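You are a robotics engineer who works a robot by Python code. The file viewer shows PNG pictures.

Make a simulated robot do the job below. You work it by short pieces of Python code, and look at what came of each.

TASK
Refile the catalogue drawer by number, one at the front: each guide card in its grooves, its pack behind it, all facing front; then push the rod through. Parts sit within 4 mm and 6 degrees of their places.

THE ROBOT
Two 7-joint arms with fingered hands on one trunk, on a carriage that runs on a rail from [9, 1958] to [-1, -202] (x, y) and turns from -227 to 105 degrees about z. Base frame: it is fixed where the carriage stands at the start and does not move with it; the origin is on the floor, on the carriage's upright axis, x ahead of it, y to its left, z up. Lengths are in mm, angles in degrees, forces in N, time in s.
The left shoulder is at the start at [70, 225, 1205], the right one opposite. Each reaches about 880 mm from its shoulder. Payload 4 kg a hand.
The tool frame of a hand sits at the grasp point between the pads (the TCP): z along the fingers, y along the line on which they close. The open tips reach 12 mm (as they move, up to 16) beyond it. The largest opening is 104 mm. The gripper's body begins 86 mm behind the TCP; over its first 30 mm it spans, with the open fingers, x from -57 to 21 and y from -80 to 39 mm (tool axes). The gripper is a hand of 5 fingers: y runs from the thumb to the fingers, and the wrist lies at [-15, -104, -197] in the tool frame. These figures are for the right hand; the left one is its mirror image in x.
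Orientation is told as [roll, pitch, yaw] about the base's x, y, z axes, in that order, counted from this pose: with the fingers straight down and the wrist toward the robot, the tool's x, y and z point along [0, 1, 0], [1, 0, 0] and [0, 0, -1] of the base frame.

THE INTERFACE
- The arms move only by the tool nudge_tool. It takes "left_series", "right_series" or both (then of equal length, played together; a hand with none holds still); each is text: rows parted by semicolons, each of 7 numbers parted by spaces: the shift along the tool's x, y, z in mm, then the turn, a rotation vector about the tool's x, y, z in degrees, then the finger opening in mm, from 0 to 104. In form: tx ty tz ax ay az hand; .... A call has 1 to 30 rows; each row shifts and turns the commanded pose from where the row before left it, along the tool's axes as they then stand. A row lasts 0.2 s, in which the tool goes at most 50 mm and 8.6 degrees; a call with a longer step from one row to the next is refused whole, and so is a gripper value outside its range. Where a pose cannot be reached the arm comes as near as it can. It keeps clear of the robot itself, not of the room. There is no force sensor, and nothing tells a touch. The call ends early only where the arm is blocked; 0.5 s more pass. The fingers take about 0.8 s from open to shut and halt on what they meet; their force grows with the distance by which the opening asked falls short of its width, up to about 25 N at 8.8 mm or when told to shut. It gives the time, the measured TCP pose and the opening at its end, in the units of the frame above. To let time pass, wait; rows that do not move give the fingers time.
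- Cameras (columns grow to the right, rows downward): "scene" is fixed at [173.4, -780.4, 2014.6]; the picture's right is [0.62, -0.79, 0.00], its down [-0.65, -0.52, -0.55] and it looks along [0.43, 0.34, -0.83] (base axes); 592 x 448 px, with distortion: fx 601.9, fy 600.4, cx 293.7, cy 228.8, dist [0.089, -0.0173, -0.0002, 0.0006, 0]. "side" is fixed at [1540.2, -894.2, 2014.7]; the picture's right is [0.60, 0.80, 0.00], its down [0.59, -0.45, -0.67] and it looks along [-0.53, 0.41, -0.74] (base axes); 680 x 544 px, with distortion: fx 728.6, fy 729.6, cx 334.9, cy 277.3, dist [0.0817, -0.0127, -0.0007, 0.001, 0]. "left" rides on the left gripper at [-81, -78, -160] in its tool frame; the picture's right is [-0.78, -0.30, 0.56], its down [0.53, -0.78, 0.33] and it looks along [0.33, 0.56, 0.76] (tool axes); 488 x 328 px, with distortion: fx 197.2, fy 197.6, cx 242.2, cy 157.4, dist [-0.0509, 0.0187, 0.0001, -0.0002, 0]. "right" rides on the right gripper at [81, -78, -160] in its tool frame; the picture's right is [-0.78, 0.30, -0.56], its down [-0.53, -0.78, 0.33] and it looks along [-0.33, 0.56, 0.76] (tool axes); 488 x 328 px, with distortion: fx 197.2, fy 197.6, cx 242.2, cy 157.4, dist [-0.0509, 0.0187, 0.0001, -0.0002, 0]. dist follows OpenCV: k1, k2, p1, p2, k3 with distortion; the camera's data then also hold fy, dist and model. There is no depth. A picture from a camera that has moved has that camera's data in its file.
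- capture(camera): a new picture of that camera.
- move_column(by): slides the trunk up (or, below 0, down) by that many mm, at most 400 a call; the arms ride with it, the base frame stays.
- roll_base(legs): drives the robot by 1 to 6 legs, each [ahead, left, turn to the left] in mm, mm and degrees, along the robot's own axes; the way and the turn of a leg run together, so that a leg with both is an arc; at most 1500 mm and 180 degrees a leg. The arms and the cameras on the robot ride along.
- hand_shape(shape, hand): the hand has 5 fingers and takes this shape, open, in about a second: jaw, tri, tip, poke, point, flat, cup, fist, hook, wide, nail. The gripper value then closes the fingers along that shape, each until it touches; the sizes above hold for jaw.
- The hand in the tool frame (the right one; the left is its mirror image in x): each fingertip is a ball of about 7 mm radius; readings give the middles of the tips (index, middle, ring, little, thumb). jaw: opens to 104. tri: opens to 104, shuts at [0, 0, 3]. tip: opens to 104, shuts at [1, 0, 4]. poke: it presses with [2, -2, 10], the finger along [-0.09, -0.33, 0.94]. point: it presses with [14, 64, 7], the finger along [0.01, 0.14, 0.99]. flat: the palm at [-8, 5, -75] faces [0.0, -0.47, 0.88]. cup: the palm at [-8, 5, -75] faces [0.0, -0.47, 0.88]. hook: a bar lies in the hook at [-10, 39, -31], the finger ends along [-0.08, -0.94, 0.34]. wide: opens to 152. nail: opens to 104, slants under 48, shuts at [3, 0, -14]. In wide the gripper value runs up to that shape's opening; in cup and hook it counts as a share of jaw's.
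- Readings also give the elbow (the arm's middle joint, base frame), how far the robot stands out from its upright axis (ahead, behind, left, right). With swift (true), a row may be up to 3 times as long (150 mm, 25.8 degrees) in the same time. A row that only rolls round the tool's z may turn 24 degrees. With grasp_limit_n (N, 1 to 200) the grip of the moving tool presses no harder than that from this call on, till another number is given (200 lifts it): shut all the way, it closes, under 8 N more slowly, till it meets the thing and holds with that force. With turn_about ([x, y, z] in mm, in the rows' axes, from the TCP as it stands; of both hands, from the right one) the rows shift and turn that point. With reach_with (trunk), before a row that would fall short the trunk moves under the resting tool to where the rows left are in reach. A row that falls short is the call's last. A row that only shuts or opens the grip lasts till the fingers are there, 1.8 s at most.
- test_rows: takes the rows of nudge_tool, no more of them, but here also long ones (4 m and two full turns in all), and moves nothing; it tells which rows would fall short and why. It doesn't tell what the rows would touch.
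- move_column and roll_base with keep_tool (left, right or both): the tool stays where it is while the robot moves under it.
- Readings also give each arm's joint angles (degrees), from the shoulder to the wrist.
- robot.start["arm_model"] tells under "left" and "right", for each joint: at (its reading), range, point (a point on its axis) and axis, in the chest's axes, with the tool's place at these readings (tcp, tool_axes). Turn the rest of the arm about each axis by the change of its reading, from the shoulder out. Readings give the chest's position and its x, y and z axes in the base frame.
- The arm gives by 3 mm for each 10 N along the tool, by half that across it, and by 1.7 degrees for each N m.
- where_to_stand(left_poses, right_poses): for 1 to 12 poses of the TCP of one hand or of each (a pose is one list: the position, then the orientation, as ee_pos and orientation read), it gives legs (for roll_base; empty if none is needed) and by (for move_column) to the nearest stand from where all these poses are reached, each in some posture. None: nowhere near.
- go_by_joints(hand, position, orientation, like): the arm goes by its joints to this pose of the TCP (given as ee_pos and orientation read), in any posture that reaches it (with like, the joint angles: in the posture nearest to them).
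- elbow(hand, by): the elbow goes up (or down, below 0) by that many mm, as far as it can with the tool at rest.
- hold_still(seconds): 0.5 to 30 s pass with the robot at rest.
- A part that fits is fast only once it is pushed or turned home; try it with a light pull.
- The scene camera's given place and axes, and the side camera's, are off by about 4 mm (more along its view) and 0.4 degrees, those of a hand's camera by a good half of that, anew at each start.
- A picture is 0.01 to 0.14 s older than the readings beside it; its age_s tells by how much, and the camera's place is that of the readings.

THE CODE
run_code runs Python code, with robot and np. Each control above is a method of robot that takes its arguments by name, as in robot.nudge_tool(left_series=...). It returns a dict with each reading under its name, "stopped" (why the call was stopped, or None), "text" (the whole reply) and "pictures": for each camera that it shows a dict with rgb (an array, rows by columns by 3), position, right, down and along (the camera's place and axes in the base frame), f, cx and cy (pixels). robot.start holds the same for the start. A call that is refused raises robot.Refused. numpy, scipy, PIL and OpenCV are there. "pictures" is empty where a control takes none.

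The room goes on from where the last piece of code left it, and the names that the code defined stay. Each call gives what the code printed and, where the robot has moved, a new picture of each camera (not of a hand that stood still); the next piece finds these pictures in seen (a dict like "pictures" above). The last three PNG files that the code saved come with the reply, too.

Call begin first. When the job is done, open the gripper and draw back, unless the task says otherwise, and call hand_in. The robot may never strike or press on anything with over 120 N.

Request:
begin()

```text
The code runs in /workdir/runs/start0.
time_s: 0.0
left_ee_pos: [572.6, -88.8, 1124.7]
left_orientation: [0.0, 0.0, -0.1]
left_opening: 103.6
left_shape: jaw
left_fingertips: [[-5.5, 58.0, 3.1], [11.1, 59.1, 3.9], [28.1, 59.3, 0.3], [42.9, 56.2, -18.7], [-0.3, -58.9, 1.8]]
left_joint angles: [77.3, -4.5, -53.1, 85.5, 31.4, -112.0, 59.8]
left_elbow: [399.4, 183.0, 1145.7]
right_ee_pos: [388.9, -473.6, 1072.8]
right_orientation: [0.1, -0.1, 0.1]
right_opening: 103.6
right_shape: jaw
right_fingertips: [[5.5, 58.1, 3.9], [-11.0, 59.0, 4.2], [-27.7, 59.2, -0.5], [-43.7, 57.5, -18.6], [0.2, -58.7, 2.6]]
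right_joint angles: [36.6, 123.6, -44.9, 123.9, 102.6, -36.8, 13.3]
right_elbow: [-21.0, -514.3, 1354.3]
trunk travel left (down, up): [-700.0, 240.0]
robot x, y, heading: [-1.7, -1.9, 0.0]
stands out: [649.0, 228.0, 2179.0, 587.0]
chest position: [-0.6, -0.8, 1205.1]
chest axes: [[1.0, 0.0, 0.0], [0.0, 1.0, 0.0], [0.0, 0.0, 1.0]]
at 0 s; pictures: scene, right, left, side
```

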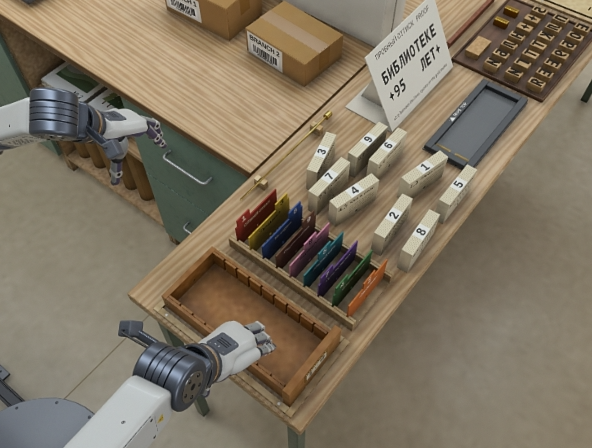

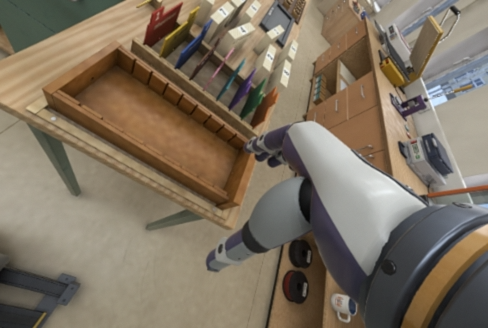

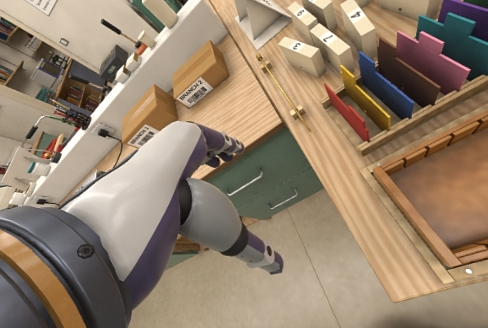

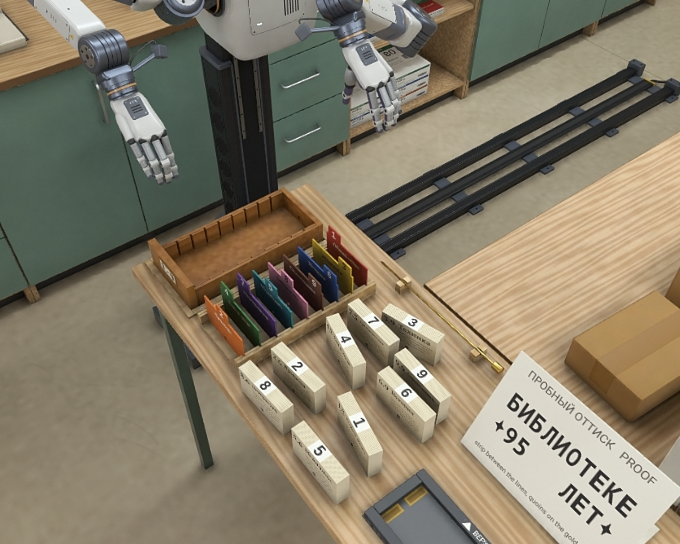

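```python
import cv2, json
from PIL import Image
S=robot.start
print(S.keys())
for k,v in S['pictures'].items():
    print(k,{a:(b if a!='rgb' else b.shape) for a,b in v.items()})
print(S['arm_model'])
def crop(p,box,s,name):
    im=p['rgb'] if isinstance(p,dict) else p
    x0,y0,x1,y1=box
    c=cv2.resize(np.ascontiguousarray(im[y0:y1,x0:x1]),None,fx=s,fy=s,interpolation=cv2.INTER_CUBIC)
    Image.fromarray(c).save(name)
crop(S['pictures']['scene'],(120,80,500,440),3,'a.png')
crop(S['pictures']['side'],(120,160,540,520),3,'b.png')
```

```text
dict_keys(['stopped', 'text', 'time_s', 'left_ee_pos', 'left_orientation', 'left_opening', 'left_shape', 'left_fingertips', 'left_joint angles', 'left_elbow', 'right_ee_pos', 'right_orientation', 'right_opening', 'right_shape', 'right_fingertips', 'right_joint angles', 'right_elbow', 'trunk travel left (down, up)', 'robot x, y, heading', 'stands out', 'chest position', 'chest axes', 'pictures', 'arm_model'])
scene {'position': array([ 173.4, -780.4, 2014.6]), 'right': array([ 0.6195, -0.785 ,  0.    ]), 'down': array([-0.6548, -0.5167, -0.5516]), 'along': array([ 0.433 ,  0.3417, -0.8341]), 'f': 601.9, 'cx': 293.7, 'cy': 228.8, 'fy': 600.4, 'dist': array([ 0.089 , -0.0173, -0.0002,  0.0006,  0.    ]), 'model': 'radial', 'age_s': 0.11, 'rgb': (448, 592, 3)}
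right {'position': array([ 310.4, -393.6, 1231.8]), 'right': array([ 0.2975, -0.7757,  0.5566]), 'down': array([-0.7763, -0.5359, -0.3319]), 'along': array([ 0.5558, -0.3333, -0.7616]), 'f': 197.2, 'cx': 242.2, 'cy': 157.4, 'fy': 197.6, 'dist': array([-0.0509,  0.0187,  0.0001, -0.0002,  0.    ]), 'model': 'radial', 'age_s': 0.117, 'rgb': (328, 488, 3)}
left {'position': array([ 494.6, -170.2, 1282.9]), 'right': array([-0.2968, -0.7759, -0.5567]), 'down': array([-0.7765,  0.5354, -0.3323]), 'along': array([ 0.5558,  0.3336, -0.7614]), 'f': 197.2, 'cx': 242.2, 'cy': 157.4, 'fy': 197.6, 'dist': array([-0.0509,  0.0187,  0.0001, -0.0002,  0.    ]), 'model': 'radial', 'age_s': 0.115, 'rgb': (328, 488, 3)}
side {'position': array([1540.2, -894.2, 2014.7]), 'right': array([0.6046, 0.7966, 0.    ]), 'down': array([ 0.591 , -0.4486, -0.6704]), 'along': array([-0.534 ,  0.4053, -0.742 ]), 'f': 728.6, 'cx': 334.9, 'cy': 277.3, 'fy': 729.6, 'dist': array([ 0.0817, -0.0127, -0.0007,  0.001 ,  0.    ]), 'model': 'radial', 'age_s': 0.125, 'rgb': (544, 680, 3)}
{'left': {'at': [77.33, -4.46, -53.15, 85.52, 31.36, -112.03, 59.83], 'range': [[-66.0, 170.0], [-23.0, 147.0], [-147.0, 147.0], [2.0, 144.0], [-164.0, 164.0], [-115.0, 115.0], [-172.0, 172.0]], 'point': [[70.0, 155.0, 0.0], [70.0, 225.0, 0.0], [169.2, 217.1, -22.3], [402.1, 182.6, -62.3], [436.4, 100.2, -8.2], [468.3, -74.2, 117.9], [501.4, -74.2, 74.0]], 'axis': [[0.0, -1.0, 0.0], [0.2192, 0.0, 0.9757], [-0.9727, 0.0777, 0.2186], [-0.2209, -0.5979, -0.7705], [-0.1466, 0.8014, -0.5799], [-0.6904, -0.5027, -0.5202], [-0.6017, -0.0001, 0.7987]], 'slides': [False, False, False, False, False, False, False], 'tcp': [572.7, -89.1, -79.3], 'tool_axes': [[-0.0002, 1.0, 0.0], [1.0, 0.0002, -0.0001], [-0.0001, 0.0, -1.0]]}, 'right': {'at':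 [36.61, 123.65, -44.92, 123.88, 102.6, -36.79, 13.34], 'range': [[-66.0, 170.0], [-23.0, 147.0], [-147.0, 147.0], [2.0, 144.0], [-164.0, 164.0], [-115.0, 115.0], [-172.0, 172.0]], 'point': [[70.0, -155.0, 0.0], [70.0, -225.0, 0.0], [36.3, -309.9, 45.4], [-24.0, -515.9, 150.2], [77.7, -519.8, 127.5], [283.8, -489.5, 64.6], [316.9, -489.5, 20.6]], 'axis': [[0.0, -1.0, 0.0], [-0.8027, 0.0, -0.5964], [-0.3305, -0.8325, 0.4448], [0.2152, 0.3924, 0.8943], [0.9472, 0.1392, -0.289], [0.1852, -0.9729, 0.1384], [0.6017, 0.0009, -0.7987]], 'slides': [False, False, False, False, False, False, False], 'tcp': [388.2, -474.3, -132.7], 'tool_axes': [[-0.0009, 1.0, 0.0005], [1.0, 0.0009, -0.0002], [-0.0002, 0.0005, -1.0]]}}
at 0 s; pictures: a.png, b.png
```

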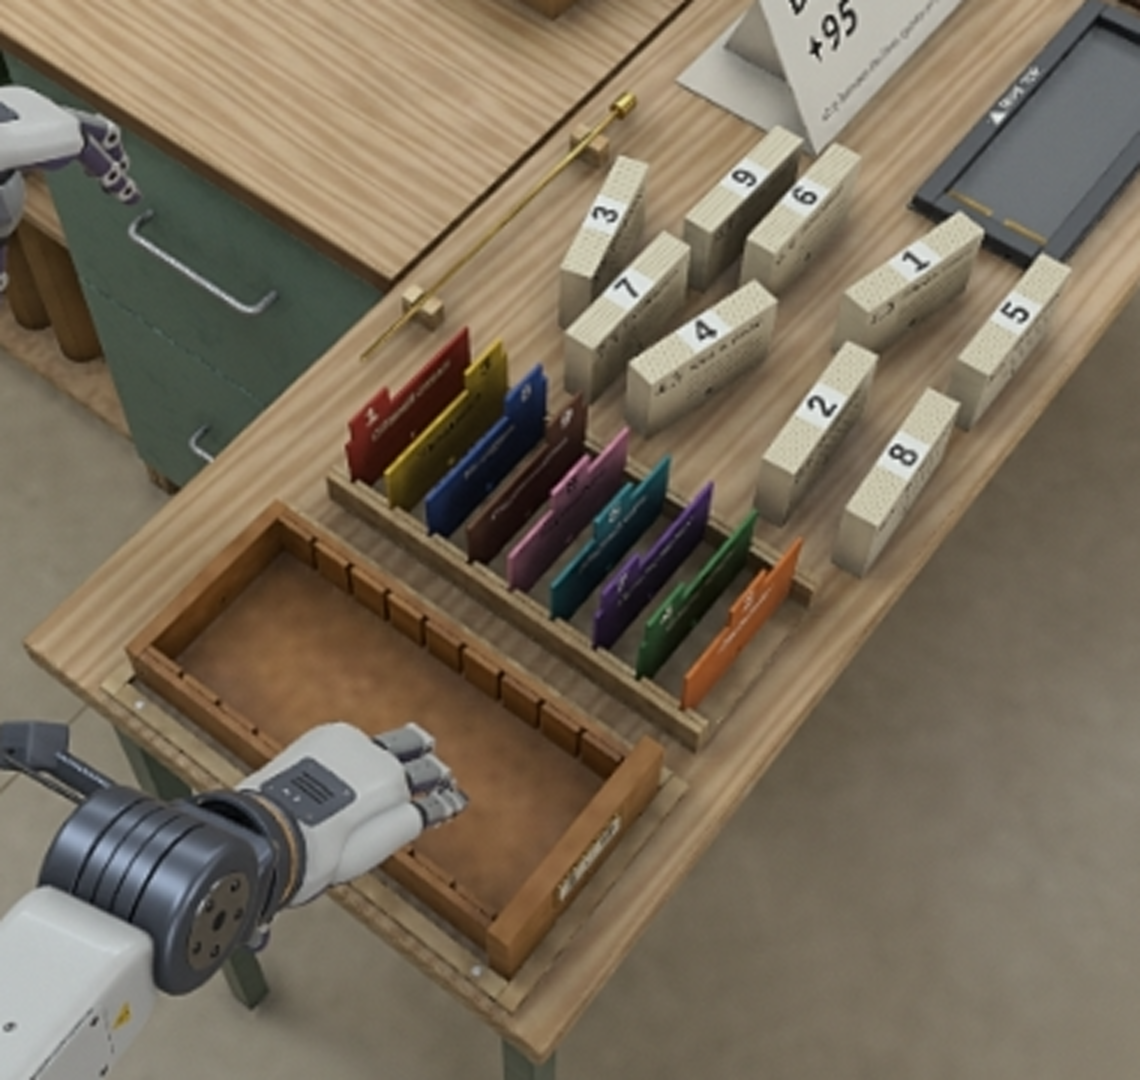

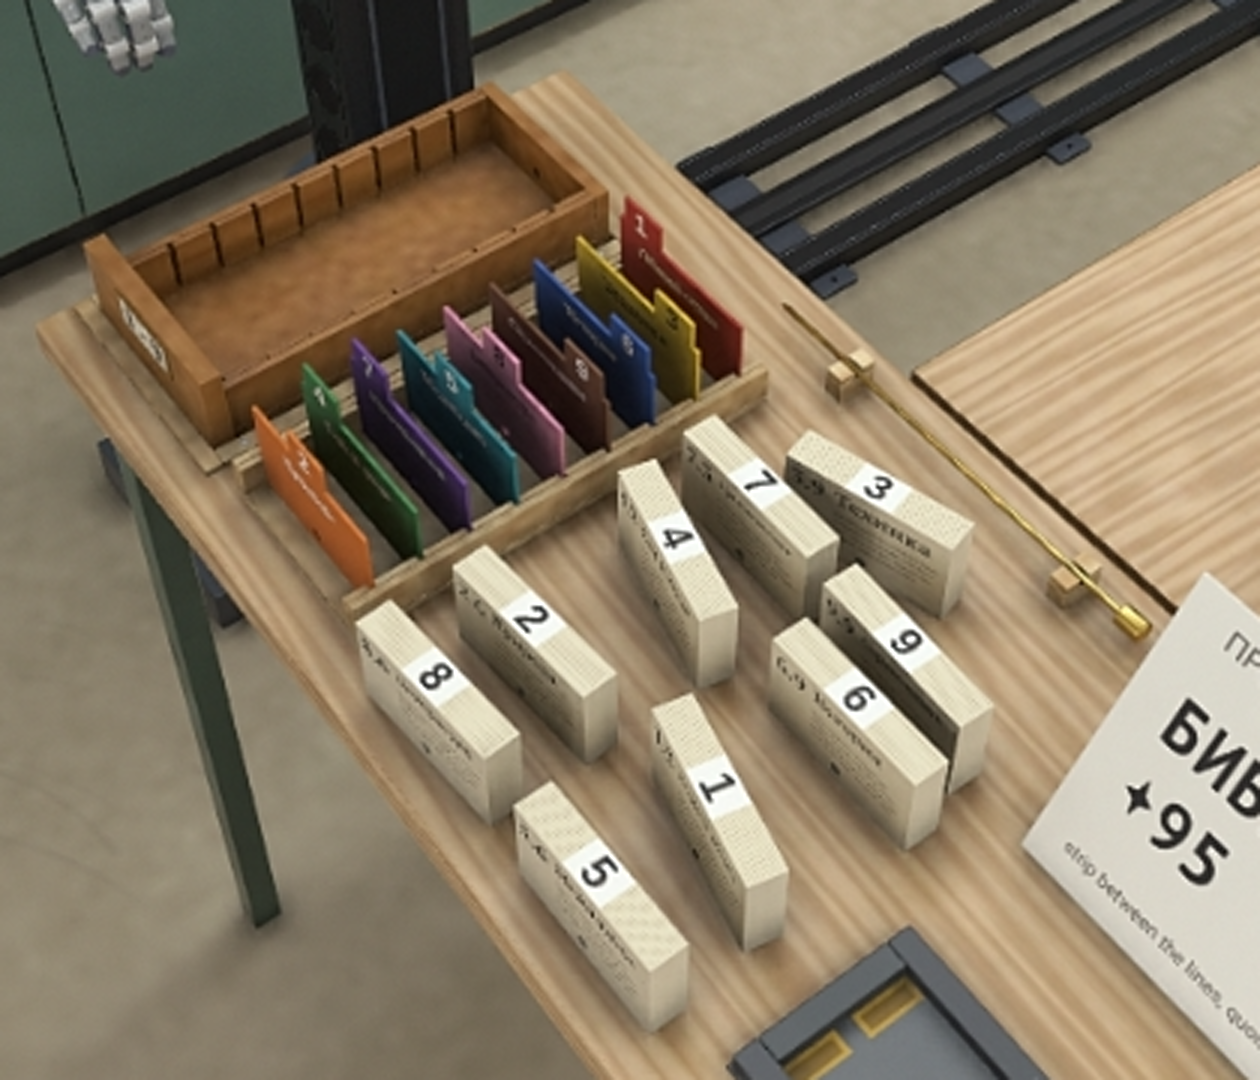

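```python
from scipy.spatial.transform import Rotation as Rot
from scipy.optimize import least_squares
np.set_printoptions(precision=1,suppress=True,linewidth=160)
def K(p): return np.array([[p['f'],0,p['cx']],[0,p['fy'],p['cy']],[0,0,1.]])
def Rc(p):
    R=np.array([p['right'],p['down'],p['along']],float)
    u,_,vt=np.linalg.svd(R); return u@vt
def ray(p,uv):
    n=cv2.undistortPoints(np.array([[uv]],float),K(p),np.array(p['dist'],float))[0,0]
    d=Rc(p).T@np.array([n[0],n[1],1.]); return np.array(p['position'],float),d/np.linalg.norm(d)
def proj(p,X):
    X=np.atleast_2d(np.array(X,float))
    Xc=(X-p['position'])@Rc(p).T
    x=Xc[:,0]/Xc[:,2];y=Xc[:,1]/Xc[:,2];r2=x*x+y*y
    k1,k2,p1,p2,k3=p['dist']
    f=1+k1*r2+k2*r2*r2+k3*r2**3
    xd=x*f+2*p1*x*y+p2*(r2+2*x*x); yd=y*f+p1*(r2+2*y*y)+2*p2*x*y
    return np.stack([p['f']*xd+p['cx'],p['fy']*yd+p['cy']],1)
def onz(p,uv,z):
    o,d=ray(p,uv); return o+d*(z-o[2])/d[2]
def tri(obs):
    A=np.zeros((3,3));b=np.zeros(3);rs=[]
    for p,uv in obs:
        o,d=ray(p,uv);M=np.eye(3)-np.outer(d,d);A+=M;b+=M@o;rs.append((o,M))
    X=np.linalg.solve(A,b)
    return X,[round(float(np.linalg.norm(M@(X-o))),1) for o,M in rs]
sc=S['pictures']['scene'];sd=S['pictures']['side']
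def un(uv,x0,y0,s): return ((uv[0]+.5)/s-.5+x0,(uv[1]+.5)/s-.5+y0)
A=lambda u,v:un((u,v),120,80,3); B=lambda u,v:un((u,v),120,160,3)
pts={'table NL':((24,645),(557,72)),'table NR':((543,1050),(37,326)),
'dr back near top':((128,652),(487,86)),'dr back far top':((277,500),(607,186)),
'front far top R':((663,747),(200,385)),'front near top R':((507,945),(84,242)),
'rod tip':((362,358),(785,305)),'knob':((623,104),(1132,622)),
'p3':((604,214),(879,487)),'p7':((627,288),(760,484)),'p4':((703,332),(676,538)),'p9':((744,178),(905,641)),'p6':((804,195),(858,697)),'p1':((916,260),(716,785)),'p5':((1015,313),(598,872)),'p2':((821,405),(531,617)),'p8':((903,455),(436,677)),
'red top far':((467,328),(742,330)),'red tab near':((350,417),(627,198)),'orange top far':((801,538),(368,540)),'orange top near':((686,675),(254,405)),
'rack far R':((814,592),(346,603))}
for k,(a,b) in pts.items():
    print(k,*tri([(sc,A(*a)),(sd,B(*b))]))
```

```text
table NL [ 421.6 -134.1  857.9] [0.9, 0.9]
table NR [ 426.5 -596.3  861.3] [0.9, 0.9]
dr back near top [ 450.6 -219.9  907.3] [0.0, 0.0]
dr back far top [ 601.  -218.1  913.8] [1.5, 1.5]
front far top R [ 608.3 -553.3  934. ] [0.5, 0.5]
front near top R [ 445.3 -553.4  935.1] [0.9, 0.9]
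rod tip [ 749.  -168.6  883.1] [0.8, 0.8]
knob [1089.8 -168.8  884. ] [2.3, 2.3]
p3 [ 943.5 -255.5  937.3] [1.7, 1.7]
p7 [ 896.  -313.1  936.4] [1.8, 1.8]
p4 [ 897.7 -381.8  936.3] [1.3, 1.3]
p9 [1040.8 -320.6  938.2] [1.9, 1.9]
p6 [1054.  -368.5  939.3] [2.3, 2.3]
p1 [1050.6 -471.4  940.7] [1.7, 1.7]
p5 [1053.2 -555.4  939.1] [1.8, 1.8]
p2 [ 893.9 -488.3  939.5] [1.4, 1.4]
p8 [ 894.3 -556.8  938.2] [1.1, 1.1]
red top far [ 789.3 -242.7  940.4] [0.8, 0.8]
red tab near [ 662.3 -242.2  966. ] [2.1, 2.1]
orange top far [ 789.4 -538.   943.6] [0.2, 0.2]
orange top near [ 654.2 -537.9  945.6] [0.5, 0.5]
rack far R [ 787.1 -558.2  892.7] [0.1, 0.1]
at 0 s; pictures: none, as the robot has not moved
```

```python
import time
R0=np.array([[0,1,0],[1,0,0],[0,0,-1.]]).T
def ori2R(o): return Rot.from_euler('xyz',o,degrees=True).as_matrix()@R0
def R2ori(R): return Rot.from_matrix(R@R0.T).as_euler('xyz',degrees=True)
AM=S['arm_model']
def fk(h,q,full=False):
    m=AM[h];Rm=np.eye(3);t=np.zeros(3);P=[]
    for i in range(7):
        p=np.array(m['point'][i]);a=np.array(m['axis'][i]);a=a/np.linalg.norm(a)
        P.append(Rm@p+t)
        Ri=Rot.from_rotvec(a*np.radians(q[i]-m['at'][i])).as_matrix()
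        t=Rm@(p-Ri@p)+t; Rm=Rm@Ri
    X=Rm@np.array(m['tcp'])+t; R=Rm@np.array(m['tool_axes']).T
    return (X,R,np.array(P)) if full else (X,R)
for h in AM:
    P=np.array(AM[h]['point']);print(h,np.linalg.norm(P[3]-P[1]),np.linalg.norm(P[5]-P[3]),np.linalg.norm(P[5]-AM[h]['tcp']))
    for e in [2,10,20,30]:
        q=list(AM[h]['at']);q[3]=e;X,R,P=fk(h,q,True);print(e,np.linalg.norm(P[5]-P[1]))
def wts(**k):
    try:
        r=robot.where_to_stand(**k);print(r['text'])
    except Exception as e: print('ERR',e)
wts(left_poses=[[895,-557,925,0,0,0]])
wts(left_poses=[[895,-557,925,0,0,0],[527,-520,925,0,0,0],[527,-250,925,0,0,0]])
wts(left_poses=[[720,-538,955,0,0,-90],[720,-242,955,0,0,-90],[527,-520,955,0,0,-90],[527,-250,955,0,0,-90]])
wts(right_poses=[[720,-538,955,0,0,90],[720,-242,955,0,0,90],[527,-520,955,0,0,90],[527,-250,955,0,0,90]])
for a in [30,45,60]:
    R=Rot.from_euler('y',-a,degrees=True).as_matrix()@ori2R([0,0,-90]);print(a,R[:,2])
    wts(left_poses=[[1010,-555,925]+list(R2ori(R))])
```

```text
left 340.54289010343473 320.6255136448127 223.62739098777683
2 660.5509559775273
10 660.9351922331397
20 656.8927459536698
30 647.855614759114
right 340.61539894725837 320.5700547462286 223.7357593233589
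2 660.5717583478124
10 660.9499139990547
20 656.8998226491727
30 647.85505270783
legs: [[-0.9, -201.9, 0.0], [0.0, 0.0, -90.0]]
by: -100.0
legs: None
by: None
legs: [[-0.9, -201.9, 0.0], [0.0, 0.0, -60.0]]
by: 0.0
legs: None
by: None
30 [ 0.5  0.  -0.9]
legs: None
by: None
45 [ 0.7  0.  -0.7]
legs: None
by: None
60 [ 0.9  0.  -0.5]
legs: None
by: None
at 0 s; pictures: scene, side
```

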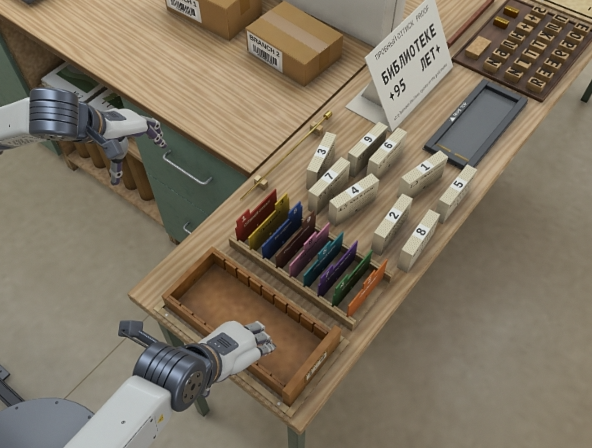

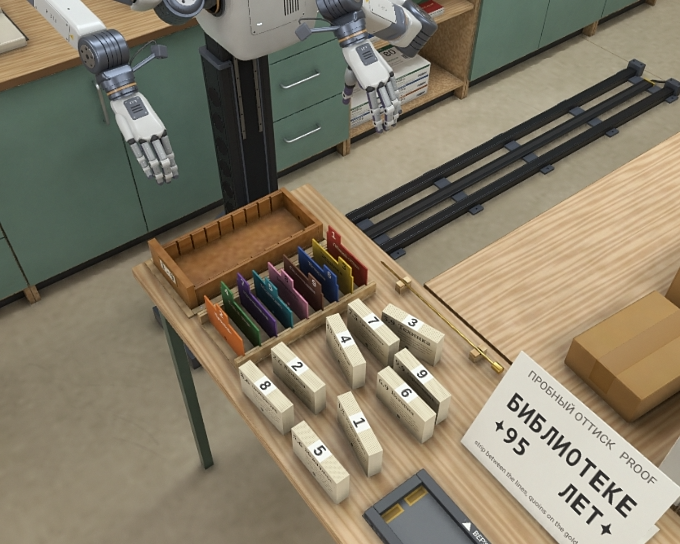

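```python
def rodr(a,th):
    x,y,z=a;c=np.cos(th);s=np.sin(th);C=1-c
    return np.array([[c+x*x*C,x*y*C-z*s,x*z*C+y*s],[y*x*C+z*s,c+y*y*C,y*z*C-x*s],[z*x*C-y*s,z*y*C+x*s,c+z*z*C]])
MP={h:dict(p=np.array(AM[h]['point']),a=np.array(AM[h]['axis'])/np.linalg.norm(AM[h]['axis'],axis=1)[:,None],at=np.array(AM[h]['at']),rng=np.array(AM[h]['range']),tcp=np.array(AM[h]['tcp']),T=np.array(AM[h]['tool_axes']).T) for h in AM}
def fkj(h,q):
    m=MP[h];Rm=np.eye(3);t=np.zeros(3);P=np.zeros((7,3));Ax=np.zeros((7,3))
    for i in range(7):
        p=m['p'][i];P[i]=Rm@p+t;Ax[i]=Rm@m['a'][i]
        Ri=rodr(m['a'][i],np.radians(q[i]-m['at'][i]))
        t=Rm@(p-Ri@p)+t;Rm=Rm@Ri
    return Rm@m['tcp']+t,Rm@m['T'],P,Ax
def Rz(d): return rodr([0,0,1],np.radians(d))
def Ry(d): return rodr([0,1,0],np.radians(d))
def Rx(d): return rodr([1,0,0],np.radians(d))
def rv(R): return cv2.Rodrigues(np.ascontiguousarray(R))[0].ravel()
def ik1(h,X,R,q0,it=60):
    m=MP[h];q=np.array(q0,float);lo,hi=m['rng'].T;mid=(lo+hi)/2;half=(hi-lo)/2
    for k in range(it):
        x,r,P,Ax=fkj(h,q)
        e=np.r_[X-x,200*rv(R@r.T)]
        J=np.r_[np.cross(Ax,x-P).T,200*Ax.T]
        Ji=J.T@np.linalg.inv(J@J.T+25*np.eye(6))
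        u=(q-mid)/half
        dq=Ji@e+(np.eye(7)-Ji@J)@(-0.15*u**5)*(k<it-10)
        n=np.abs(dq).max()
        if n>0.35:dq*=0.35/n
        q=np.clip(q+np.degrees(dq),lo+1,hi-1)
    x,r,P,Ax=fkj(h,q)
    return q,np.linalg.norm(np.r_[X-x,200*rv(R@r.T)]),P
rng=np.random.default_rng(0)
def ik(h,X,R,st,n=8,q0=None,all_=False):
    # st=(y,heading,z)
    C=np.array([0,st[0],st[2]]);Rb=Rz(st[1])
    Xc=Rb.T@(np.array(X,float)-C);Rc_=Rb.T@R;lo,hi=MP[h]['rng'].T;out=[]
    for i in range(n):
        qq=q0 if (q0 is not None and i==0) else rng.uniform(lo,hi)*0.8
        q,e,P=ik1(h,Xc,Rc_,qq)
        mg=np.minimum(q-lo,hi-q).min()
        out.append((e>1,-mg if e<=1 else e,q,e,(Rb@P[3])+C))
    out.sort(key=lambda t:t[:2])
    return out if all_ else out[0]
def show(h,name,X,R,st,n=8):
    o=ik(h,X,R,st,n);print(h,name,st,'FAIL %.0f'%o[3] if o[0] else 'margin %.0f'%-o[1],o[2].round(0),'elbow',o[4].round(0))
t=time.time()
for st in [(-202,-80,1130),(-202,-60,1205),(-202,-40,1205),(-202,-20,1205),(-202,0,1205)]:
    show('left','pack8',[895,-557,925],ori2R([0,0,0]),st)
    show('left','dr front',[527,-520,925],ori2R([0,0,0]),st)
    show('left','dr back',[527,-250,925],ori2R([0,0,0]),st)
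    show('left','stage',[600,-175,925],ori2R([0,0,0]),st)
    show('left','g rackF',[720,-538,955],ori2R([0,0,-90]),st)
    show('left','g rackB',[720,-242,955],ori2R([0,0,-90]),st)
    show('left','g drF',[527,-520,955],ori2R([0,0,-90]),st)
    show('left','g drB',[527,-250,955],ori2R([0,0,-90]),st)
    show('left','p5 60',[1005,-555,925],Ry(-60)@ori2R([0,0,-90]),st)
    show('left','p5 45',[1005,-555,925],Ry(-45)@ori2R([0,0,-90]),st)
print(time.time()-t)
```

```text
left pack8 (-202, -80, 1130) margin 36 [ 88.  33.  88.  38. -93. -54.  12.] elbow [ 479. -468. 1120.]
left dr front (-202, -80, 1130) margin 8 [  90.   85.  -92.  127. -123.  107.  -63.] elbow [ 574. -223. 1129.]
left dr back (-202, -80, 1130) FAIL 70 [ -52.   25.   81.  143.   42. -111.   61.] elbow [352.  28. 944.]
left stage (-202, -80, 1130) margin 5 [120.  30.  89. 139. 124.  66.  74.] elbow [ 462. -442. 1271.]
left g rackF (-202, -80, 1130) margin 52 [ 93.  95. -89.  77. 108. -62. -32.] elbow [ 567. -161. 1130.]
left g rackB (-202, -80, 1130) margin 25 [137.  47.  87.  86.  78.  90.  39.] elbow [ 518. -329. 1290.]
left g drF (-202, -80, 1130) margin 23 [ 42. 114. -52. 121. 100. -38.   3.] elbow [ 534. -104. 1229.]
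left g drB (-202, -80, 1130) margin 15 [139.  30.  82. 129.  75.  87.  13.] elbow [ 449. -384. 1346.]
left p5 60 (-202, -80, 1130) margin 23 [  82.   71. -110.   25.  -25.   13.   66.] elbow [ 566. -302. 1105.]
left p5 45 (-202, -80, 1130) FAIL 42 [  78.   60.  -23.    3.   69.  -42. -105.] elbow [ 550. -357. 1110.]
left pack8 (-202, -60, 1205) FAIL 26 [ 80.  26. -19.   6.  -2. -56.  43.] elbow [ 506. -346. 1167.]
left dr front (-202, -60, 1205) margin 25 [  99.   48. -117.  110. -122.   90.  -54.] elbow [ 558. -237. 1235.]
left dr back (-202, -60, 1205) FAIL 26 [   1.   -2.   37.  143.  163.  111. -169.] elbow [ 241. -170.  865.]
left stage (-202, -60, 1205) margin 7 [  32.  121.  -72.  137. -145.   54.  -64.] elbow [ 452.   69. 1342.]
left g rackF (-202, -60, 1205) margin 27 [  50.   48.  -22.   64. -109.   77.  145.] elbow [ 540. -193. 1070.]
left g rackB (-202, -60, 1205) margin 44 [ 88. 103. -98.  87. -58.  57. 122.] elbow [ 493.   66. 1204.]
left g drF (-202, -60, 1205) margin 20 [-46. 124.  22. 110.  95. -19.  13.] elbow [ 547. -148. 1328.]
left g drB (-202, -60, 1205) margin 14 [ 71. 121. -90. 130. 107. -38. -33.] elbow [ 416.  130. 1256.]
left p5 60 (-202, -60, 1205) FAIL 52 [  68.   33.  -37.    6.  101.  -14. -127.] elbow [ 519. -303. 1111.]
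left p5 45 (-202, -60, 1205) FAIL 70 [  78.   34. -138.    3.    8.   29.   72.] elbow [ 525. -302. 1129.]
left pack8 (-202, -40, 1205) FAIL 93 [  85.   -0.  138.    5.   11.   51. -131.] elbow [ 464. -282. 1159.]
left dr front (-202, -40, 1205) margin 31 [  98.   18. -116.   91. -117.   83.  -61.] elbow [ 504. -220. 1244.]
left dr back (-202, -40, 1205) margin 9 [  76.   68.  -94.  135. -140.   95.  -71.] elbow [ 504.   71. 1170.]
left stage (-202, -40, 1205) margin 15 [ 16.  79. -28. 129.  38. -85.  86.] elbow [ 440.  155. 1138.]
left g rackF (-202, -40, 1205) margin 28 [  74.   16.  -39.   30. -111.   71.  131.] elbow [ 496. -221. 1129.]
left g rackB (-202, -40, 1205) margin 42 [ 59.  67. -56.  77. -75.  67. 130.] elbow [ 497.   76. 1140.]
left g drF (-202, -40, 1205) margin 36 [ 51.  26. -40.  92.  58. -79.  -8.] elbow [ 481. -129. 1022.]
left g drB (-202, -40, 1205) margin 22 [ 80.  86. -90. 122.  96. -47. -19.] elbow [ 447.  157. 1198.]
left p5 60 (-202, -40, 1205) FAIL 121 [ 69.  13. -59.  13. -83.   8.  71.] elbow [ 478. -235. 1094.]
left p5 45 (-202, -40, 1205) FAIL 167 [ 76.   2. 137.   7.  83.  20.  72.] elbow [ 466. -262. 1109.]
left pack8 (-202, -20, 1205) FAIL 172 [ 81. -18. -25.   3.  -9. -55.  51.] elbow [ 405. -230. 1175.]
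left dr front (-202, -20, 1205) margin 16 [ 78.  -7. -88.  68.  40. -92.  94.] elbow [ 429. -185. 1134.]
left dr back (-202, -20, 1205) margin 11 [  57.   37.  -68.  120.   30. -104.   87.] elbow [ 435.   79. 1057.]
left stage (-202, -20, 1205) margin 29 [  91.   51. -106.  115. -134.   75.  -86.] elbow [ 443.  146. 1202.]
left g rackF (-202, -20, 1205) FAIL 73 [ 82. -15. -45.   4.  71. -64. -60.] elbow [ 411. -222. 1174.]
left g rackB (-202, -20, 1205) margin 44 [ 76.  33. -69.  54. 103. -71. -56.] elbow [ 472.   45. 1140.]
left g drF (-202, -20, 1205) margin 30 [ 78.   7. -79.  68.  83. -58. -13.] elbow [ 464. -105. 1136.]
left g drB (-202, -20, 1205) margin 24 [ 38.  32. -26. 107.  69. -91. -26.] elbow [386.  80. 986.]
left p5 60 (-202, -20, 1205) FAIL 259 [  85.  -16. -146.    7.   64.    9.   35.] elbow [ 407. -224. 1161.]
left p5 45 (-202, -20, 1205) FAIL 202 [  75.  -10.  144.    4.  -68.   -6. -151.] elbow [ 428. -170. 1103.]
left pack8 (-202, 0, 1205) FAIL 390 [  77.  -22. -101.    3. -123.   56. -120.] elbow [ 370. -123. 1134.]
left dr front (-202, 0, 1205) FAIL 159 [  81.  -22.  -97.   45. -131.   79.  -94.] elbow [ 374. -123. 1156.]
left dr back (-202, 0, 1205) margin 34 [  95.   11. -109.  102. -128.   76.  -78.] elbow [ 407.   68. 1226.]
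left stage (-202, 0, 1205) margin 39 [ 81.  23. -93.  96.  45. -76.  80.] elbow [ 386.  139. 1156.]
left g rackF (-202, 0, 1205) FAIL 208 [ 80. -22. -82.   3. 113. -64. -62.] elbow [ 373. -123. 1153.]
left g rackB (-202, 0, 1205) FAIL 25 [ 86. -14. 119.   3.  96.  78.  97.] elbow [ 402.  -44. 1171.]
left g drF (-202, 0, 1205) FAIL 61 [ 86. -22. -95.  33. -68.  54. 142.] elbow [ 377. -123. 1179.]
left g drB (-202, 0, 1205) margin 44 [ 70.  21. -71.  88.  89. -67. -30.] elbow [ 378.  126. 1102.]
left p5 60 (-202, 0, 1205) FAIL 289 [  82.  -22. -146.    7.   70.    6.    4.] elbow [ 376. -115. 1145.]
left p5 45 (-202, 0, 1205) FAIL 290 [  71.  -21.  -31.   10.   92.   -9. -131.] elbow [ 372. -108. 1117.]
8.721169710159302
at 0 s; pictures: none, as the robot has not moved
```

```python
for uv in [(30,300),(135,262),(345,152),(470,100)]: print('floor line',onz(sd,uv,0))
for uv in [(0,92),(100,68),(200,35)]: print('counter edge',onz(sd,uv,900))
for uv in [(426,287),(680,133),(510,372)]: print('other table',onz(sd,uv,860))
print(tri([(sc,A(395,280)),(sd,B(912,375))]))
print('sign',tri([(sc,A(812,152)),(sd,B(1024,845))]))
ST=dict(S)
def upd(r):
    global ST
    for k,v in r.items():
        if k not in('pictures',): ST[k]=v
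    if r.get('stopped'): print('STOPPED:',r['stopped'])
    return r
def pose(h): return np.array(ST[h+'_ee_pos'],float),ori2R(ST[h+'_orientation'])
def stat(h='left'):
    print(h,'t=%.0f'%ST['time_s'],np.array(ST[h+'_ee_pos']),np.array(ST[h+'_orientation']),'open',ST[h+'_opening'],'q',np.array(ST[h+'_joint angles']).round(0),'elb',np.array(ST[h+'_elbow']).round(0),'base',ST['robot x, y, heading'],'chest z',ST['chest position'][2])
OP={'left':104,'right':104}
def mkrows(X0,R0_,X1,R1,op0,op1,v=30,w=6,nmin=1):
    d=np.array(X1,float)-X0;a=rv(R0_.T@R1)
    n=int(max(nmin,np.ceil(np.linalg.norm(d)/v-1e-6),np.ceil(np.degrees(np.linalg.norm(a))/w-1e-6)))
    rows=[];R=R0_.copy();dR=cv2.Rodrigues(a/n)[0]
    for i in range(n):
        rows.append(np.r_[R.T@d/n,np.degrees(a/n),op0+(op1-op0)*(i+1)/n]);R=R@dR
    return rows
def rtxt(rows): return '; '.join(' '.join('%.3f'%x for x in r) for r in rows)
CMD={h:pose(h) for h in('left','right')}
def sync(h=None):
    for k in ([h] if h else ['left','right']): CMD[k]=pose(k)
def send(h,rows,**kw):
    r=None
    for i in range(0,len(rows),30):
        r=upd(robot.nudge_tool(**{h+'_series':rtxt(rows[i:i+30])},**kw))
        if r.get('stopped'): sync(h);return r
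    return r
def path(h,wps,op=None,v=30,w=6):
    X,R=CMD[h];rows=[];o=OP[h] if op is None else op
    for wp in wps:
        X1=np.array(wp[0],float);R1=R if wp[1] is None else wp[1]
        rows+=mkrows(X,R,X1,R1,o,o,wp[2] if len(wp)>2 else v,w);X,R=X1,R1
    return rows,X,R,o
def go(h,*wps,op=None,v=30,w=6,q=False,**kw):
    rows,X,R,o=path(h,wps,op,v,w)
    r=send(h,rows,**kw);OP[h]=o
    if not r.get('stopped'): CMD[h]=(X,R)
    Xm,Rm=pose(h)
    if not q: stat(h);print('   err',Xm-X,np.degrees(rv(Rm@R.T)))
    return r
def test(h,*wps,v=45,w=8):
    rows,X,R,o=path(h,wps,None,v,w)
    if len(rows)>30: rows,X,R,o=path(h,wps,None,200,30)
    r=robot.test_rows(**{h+'_series':rtxt(rows)});print(r['text']);return r
def grip(h,o,**kw):
    r=upd(robot.nudge_tool(**{h+'_series':'0 0 0 0 0 0 %.2f'%o},**kw));OP[h]=o;print('opening',ST[h+'_opening']);return r
def cap(c):
    r=robot.capture(camera=c);upd(r);p=r['pictures'][c];return p
r=robot.capture(camera='left');print(r['text']);print(r.keys())
crop(S['pictures']['left'],(0,0,488,328),2.5,'a.png')
crop(S['pictures']['right'],(0,0,488,328),2.5,'b.png')
```

```text
floor line [-482.5 -729.9   -0. ]
floor line [-428.2 -348.4    0. ]
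floor line [-473.6  689.9    0. ]
floor line [-422.  1396.2   -0. ]
counter edge [-307.7 -588.4  900. ]
counter edge [-262.5 -331.7  900. ]
counter edge [-251.2  -25.7  900. ]
other table [ 847.2 -127.2  860. ]
other table [846.  730.5 860. ]
other table [1103.4 -144.9  860. ]
(array([ 838. , -124.4,  858.3]), [1.0, 1.0])
sign (array([1156.5, -321.2,  867.5]), [4.0, 4.0])
taken
dict_keys(['stopped', 'text', 'taken', 'pictures'])
at 0 s; pictures: a.png, b.png
```

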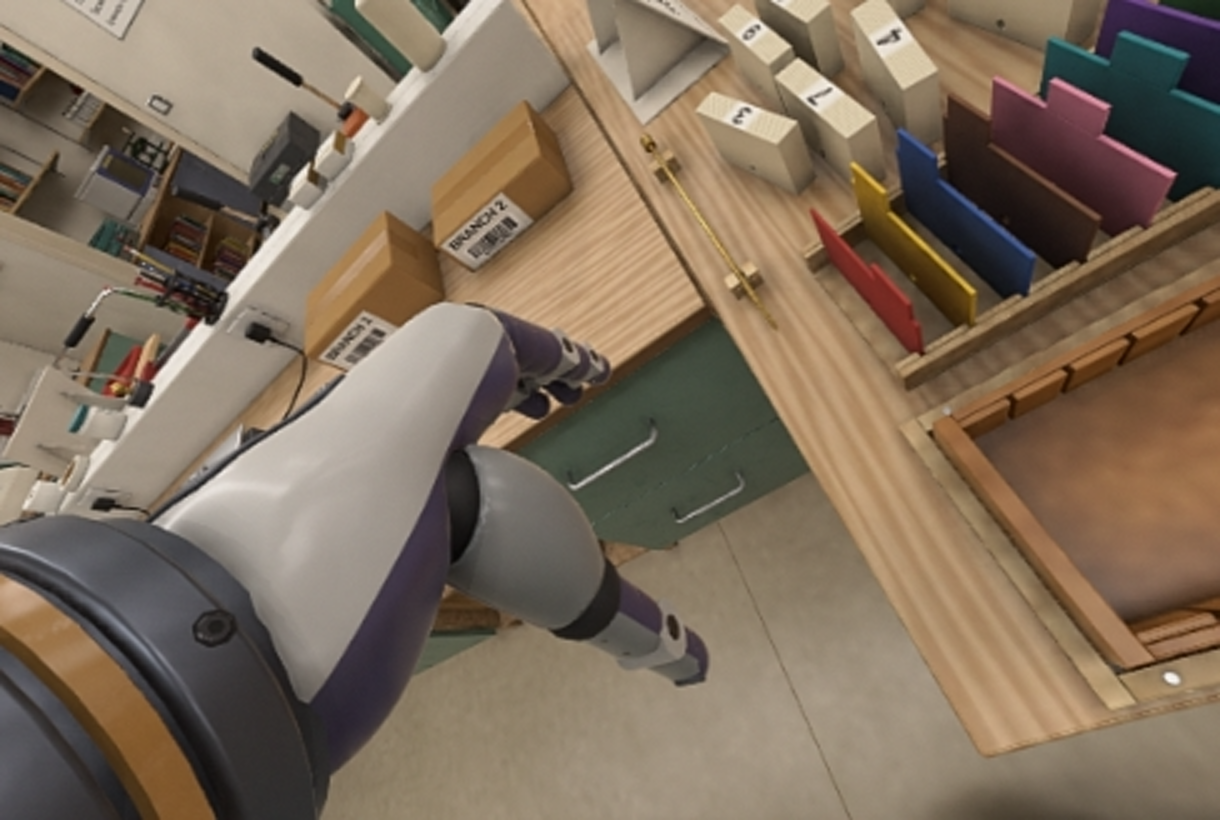

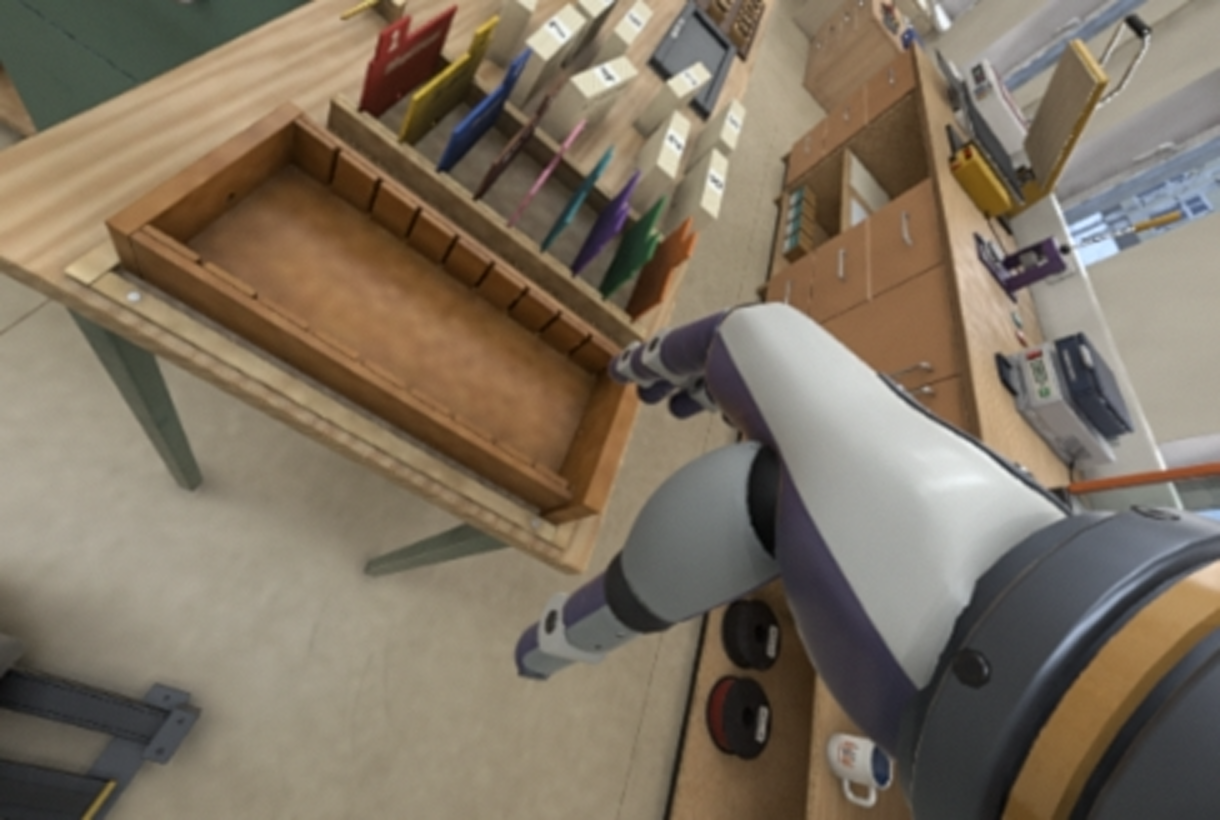

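```python
VIEWS=[]
def snap(c,tag=''):
    p=robot.capture(camera=c)['pictures'][c];p=dict(p);p['cam']=c;p['tag']=tag
    if c in('left','right'): p['X'],p['R']=pose(c)
    VIEWS.append(p);return p
def save(p,name,s=2.5,box=None):
    h,w=p['rgb'].shape[:2];crop(p,box or (0,0,w,h),s,name)
test('right',([470,-480,1060],ori2R([0,0,45])),([520,-440,1040],ori2R([0,0,70])))
go('right',([470,-480,1060],ori2R([0,0,45])))
p=snap('right');save(p,'a.png');print(p['position'],p['age_s'])
```

```text
every row is in reach
right fingertips at the last pose, as now bent (base frame): [[534.0, -384.0, 1036.0], [550.0, -389.0, 1035.0], [566.0, -395.0, 1039.0], [580.0, -402.0, 1058.0], [499.0, -496.0, 1038.0]]
right t=2 [ 470.6 -479.6 1059. ] [ 0.1  0.2 45. ] open 103.9 q [ 43.  90. -35.  94. 115. -71. -44.] elb [  88. -565. 1206.] base [-1.7, -1.9, 0.0] chest z 1205.1
   err [ 0.6  0.4 -1. ] [-0.1  0.2 -0. ]
[ 358.2 -478.8 1219.2] 0.121
at 2 s; pictures: scene, right, side, a.png
```

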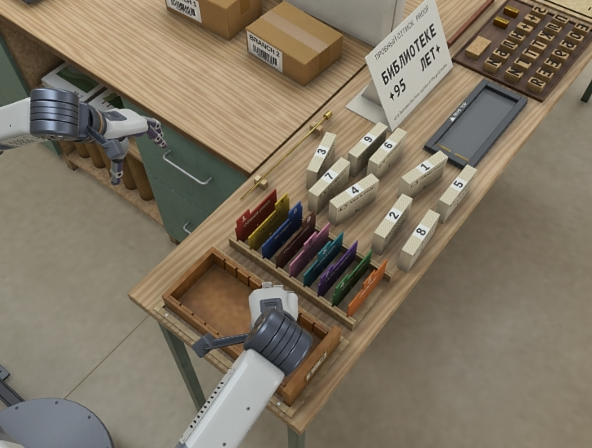

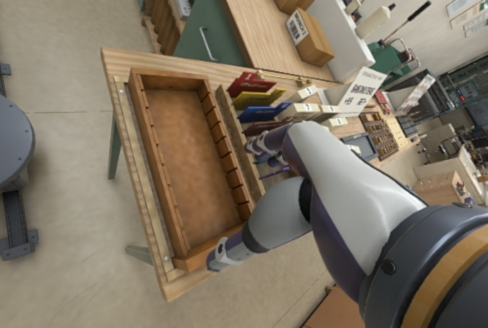

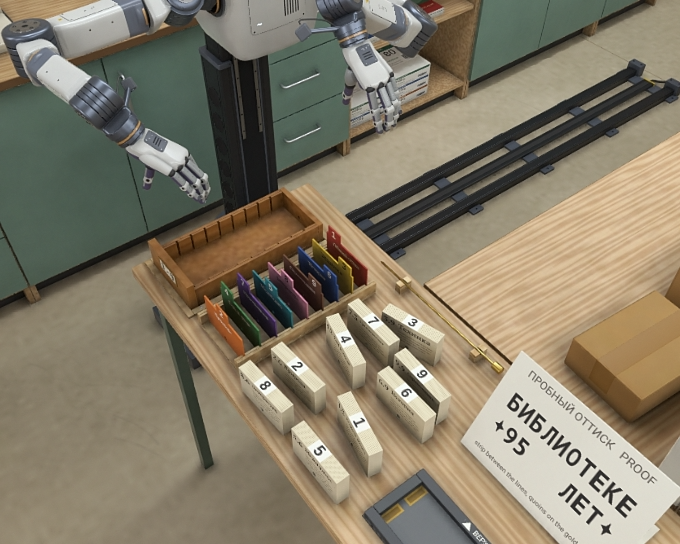

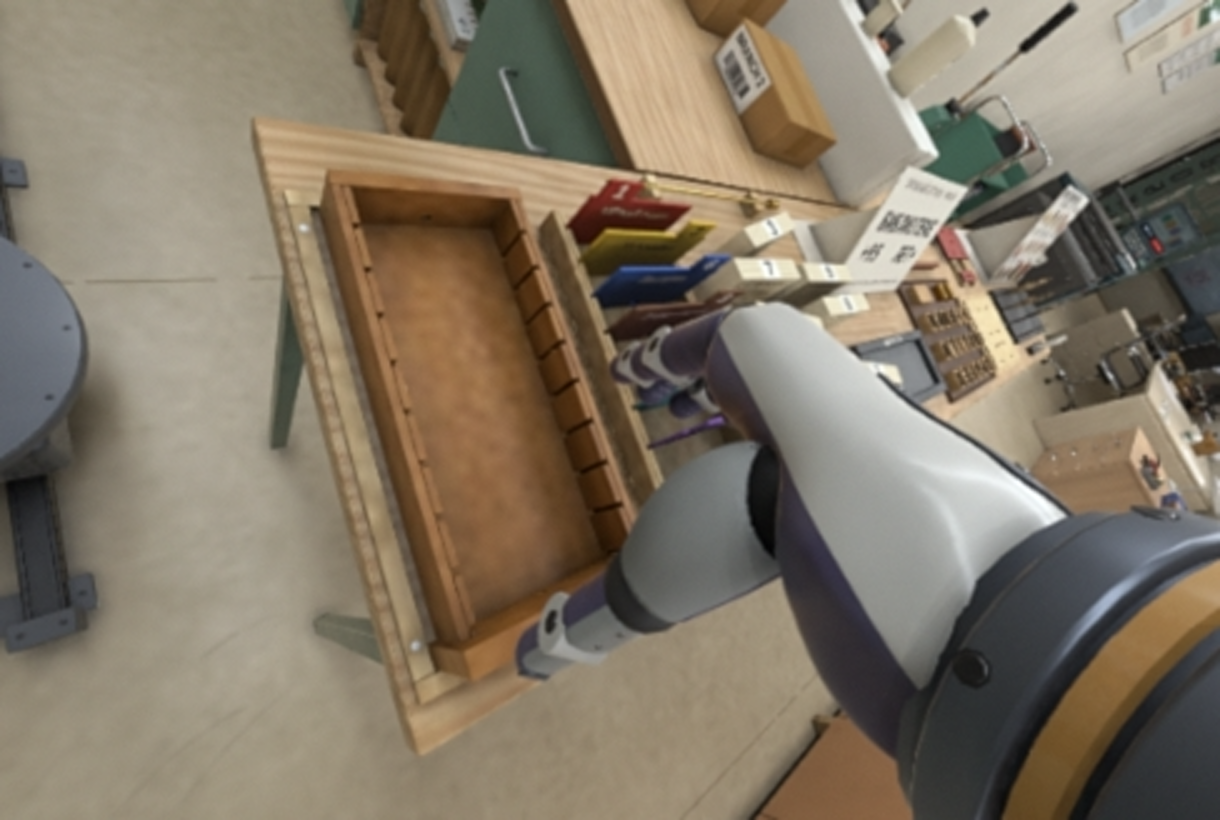

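```python
Rt=Ry(-45)@ori2R([0,0,0])
for R in [ori2R([0,0,0]),Rt,Ry(-60)@ori2R([0,0,0]),Ry(-80)@ori2R([0,0,0])]:
    for X in [[380,-330,1000],[380,-280,1100],[430,-260,1100]]:
        show('right',str(X),X,R,(0,0,1205))
test('right',([380,-400,1100],ori2R([0,0,0])),([430,-280,1100],Ry(-60)@ori2R([0,0,0])))
```

```text
right [380, -330, 1000] (0, 0, 1205) FAIL 14 [ -30.   74.   34.  143. -121.   77. -134.] elbow [  44. -555. 1127.]
right [380, -280, 1100] (0, 0, 1205) FAIL 15 [ 55.  81. -28. 143.  77. -92.  59.] elbow [ 134. -559. 1183.]
right [430, -260, 1100] (0, 0, 1205) margin 6 [ 95.  75. -74. 138.  74. -86.  62.] elbow [ 176. -548. 1220.]
right [380, -330, 1000] (0, 0, 1205) FAIL 64 [ 130.  146. -146.  143. -163.   25. -152.] elbow [-130. -424. 1015.]
right [380, -280, 1100] (0, 0, 1205) FAIL 250 [-30.   2.  34. 143.  35. -62.  -2.] elbow [ -85. -251.  903.]
right [430, -260, 1100] (0, 0, 1205) FAIL 157 [ -8.  13.  16. 143.  17. -73.   8.] elbow [  45. -307.  875.]
right [380, -330, 1000] (0, 0, 1205) FAIL 2 [158.  81. 132. 143. -76. -85. 133.] elbow [  96. -563. 1235.]
right [380, -280, 1100] (0, 0, 1205) FAIL 186 [ 43. 113. -91. 143. -61. -69. 122.] elbow [  -7. -547. 1286.]
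right [430, -260, 1100] (0, 0, 1205) FAIL 144 [ -24.    8.   14.  143. -163.   38. -171.] elbow [ -49. -277.  890.]
right [380, -330, 1000] (0, 0, 1205) margin 14 [ -50.   69.  -11.  130. -104.  -74.  137.] elbow [ -15. -541. 1108.]
right [380, -280, 1100] (0, 0, 1205) FAIL 51 [-12.  90. -49. 143.  92.  89. -60.] elbow [  79. -565. 1186.]
right [430, -260, 1100] (0, 0, 1205) FAIL 26 [-31.  50.  -7. 143. -84. -45. 108.] elbow [ -25. -484. 1006.]
right hand would fall short: row 9, 10, 11, 12, 13, 14 (row 9: joint 4 at its end (1 is at the shoulder); short by 17.0 mm and 8.0 degrees; the last pose is in reach with the trunk moved by 100.0 mm; with reach_with the robot looks for a place from which the rows are in reach)
right fingertips at the last pose, as now bent (base frame): [[461.0, -275.0, 1148.0], [463.0, -292.0, 1148.0], [459.0, -309.0, 1150.0], [442.0, -324.0, 1158.0], [402.0, -281.0, 1047.0]]
at 2 s; pictures: scene, side
```

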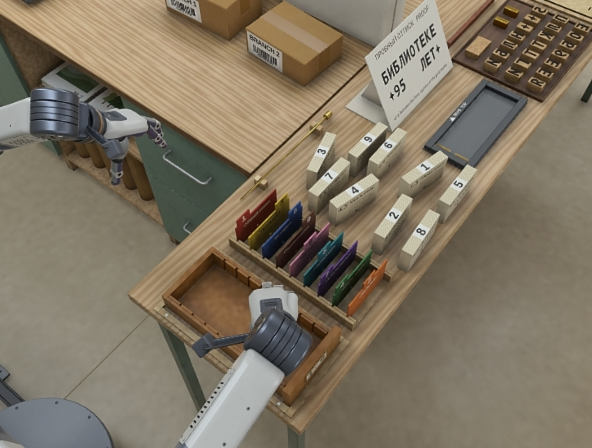

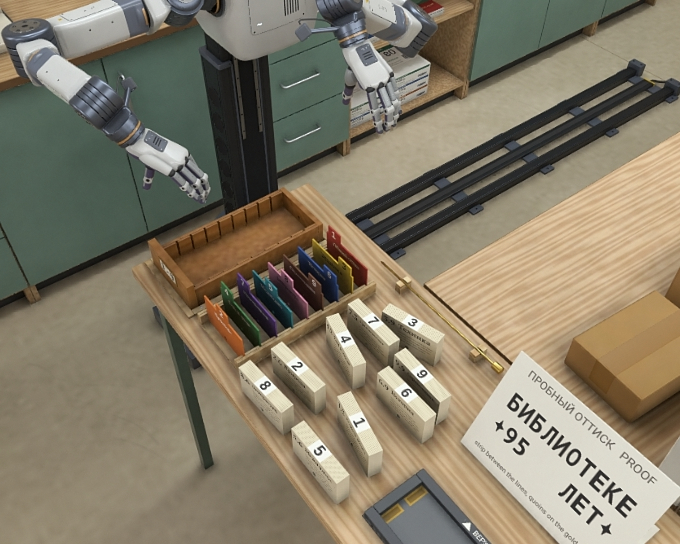

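```python
for q in [[45,10,-10,110,90,0,0],[45,10,-20,110,90,-40,0],[60,15,-30,100,100,-60,0],[60,15,-30,100,60,-60,0],[40,10,0,110,100,-60,0],[40,10,0,110,30,-70,60]]:
    X,R,P,_=fkj('right',q);print(q,X+[0,0,1205],R2ori(R),'z',R[:,2].round(2),'elb',P[3]+[0,0,1205],'wr',P[5]+[0,0,1205])
```

```text
[45, 10, -10, 110, 90, 0, 0] [ 561.3 -128.  1442.5] [142.4 -46.  -67.6] z [0.3 0.8 0.6] elb [ 321.2 -280.6  981.7] wr [ 478.7 -212.3 1252.4]
[45, 10, -20, 110, 90, -40, 0] [ 502.4   53.8 1301.9] [ 69.8 -61.9  19.6] z [-0.   1.  -0.2] elb [ 320.9 -277.2  980.7] wr [ 475.  -158.  1235.2]
[60, 15, -30, 100, 100, -60, 0] [ 482.    79.6 1258.2] [ 38.3 -44.   59.7] z [-0.3  0.8 -0.6] elb [ 365.3 -303.3 1054.5] wr [ 509.  -140.2 1290.1]
[60, 15, -30, 100, 60, -60, 0] [ 613.5   43.  1215.5] [  2.8 -42.4  53.6] z [ 0.4  0.6 -0.7] elb [ 365.3 -303.3 1054.5] wr [ 509.  -140.2 1290.1]
[40, 10, 0, 110, 100, -60, 0] [ 497.8  -55.6 1294. ] [ 73.4 -58.2  20. ] z [-0.1  1.  -0.1] elb [ 300.6 -284.   961.4] wr [ 478.7 -268.3 1227.4]
[40, 10, 0, 110, 30, -70, 60] [ 668.4 -155.3 1191.3] [ 68.5 -11.6 -28.1] z [ 0.5  0.8 -0.4] elb [ 300.6 -284.   961.4] wr [ 478.8 -268.3 1227.4]
at 2 s; pictures: none, as the robot has not moved
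```

```python
go('left',([600,120,1130],ori2R([0,0,0])))
qp=[55,10,-5,110,90,-20,0]
X,R,P,_=fkj('right',qp);X=X+[0,0,1205];print(X,P[3],P[5])
try:
    r=upd(robot.go_by_joints(hand='right',position=[float(x) for x in X],orientation=[float(x) for x in R2ori(R)],like=qp));sync('right');stat('right');print(ST['stands out'])
except Exception as e: print(e)
```

```text
left t=4 [ 599.   121.  1130.7] [-0.1  0.  -0.1] open 103.8 q [  83.   32.  -59.  101.   55. -100.   56.] elb [ 366.  392. 1175.] base [-1.7, -1.9, 0.0] chest z 1205.6
   err [-1.   1.   0.7] [-0.1  0.  -0.1]
[ 511.1 -104.4 1499.5] [ 356.  -282.3 -175.9] [ 462.4 -240.2  123.6]
right t=8 [ 510.3 -103.6 1499.9] [145.8 -63.  -67. ] open 104.0 q [-39. 134.  47. 110. 114.  70.  39.] elb [ 235. -463. 1387.] base [-1.7, -1.9, 0.0] chest z 1205.2
[676.0, 228.0, 2179.0, 540.0]
at 8 s; pictures: scene, right, left, side
```

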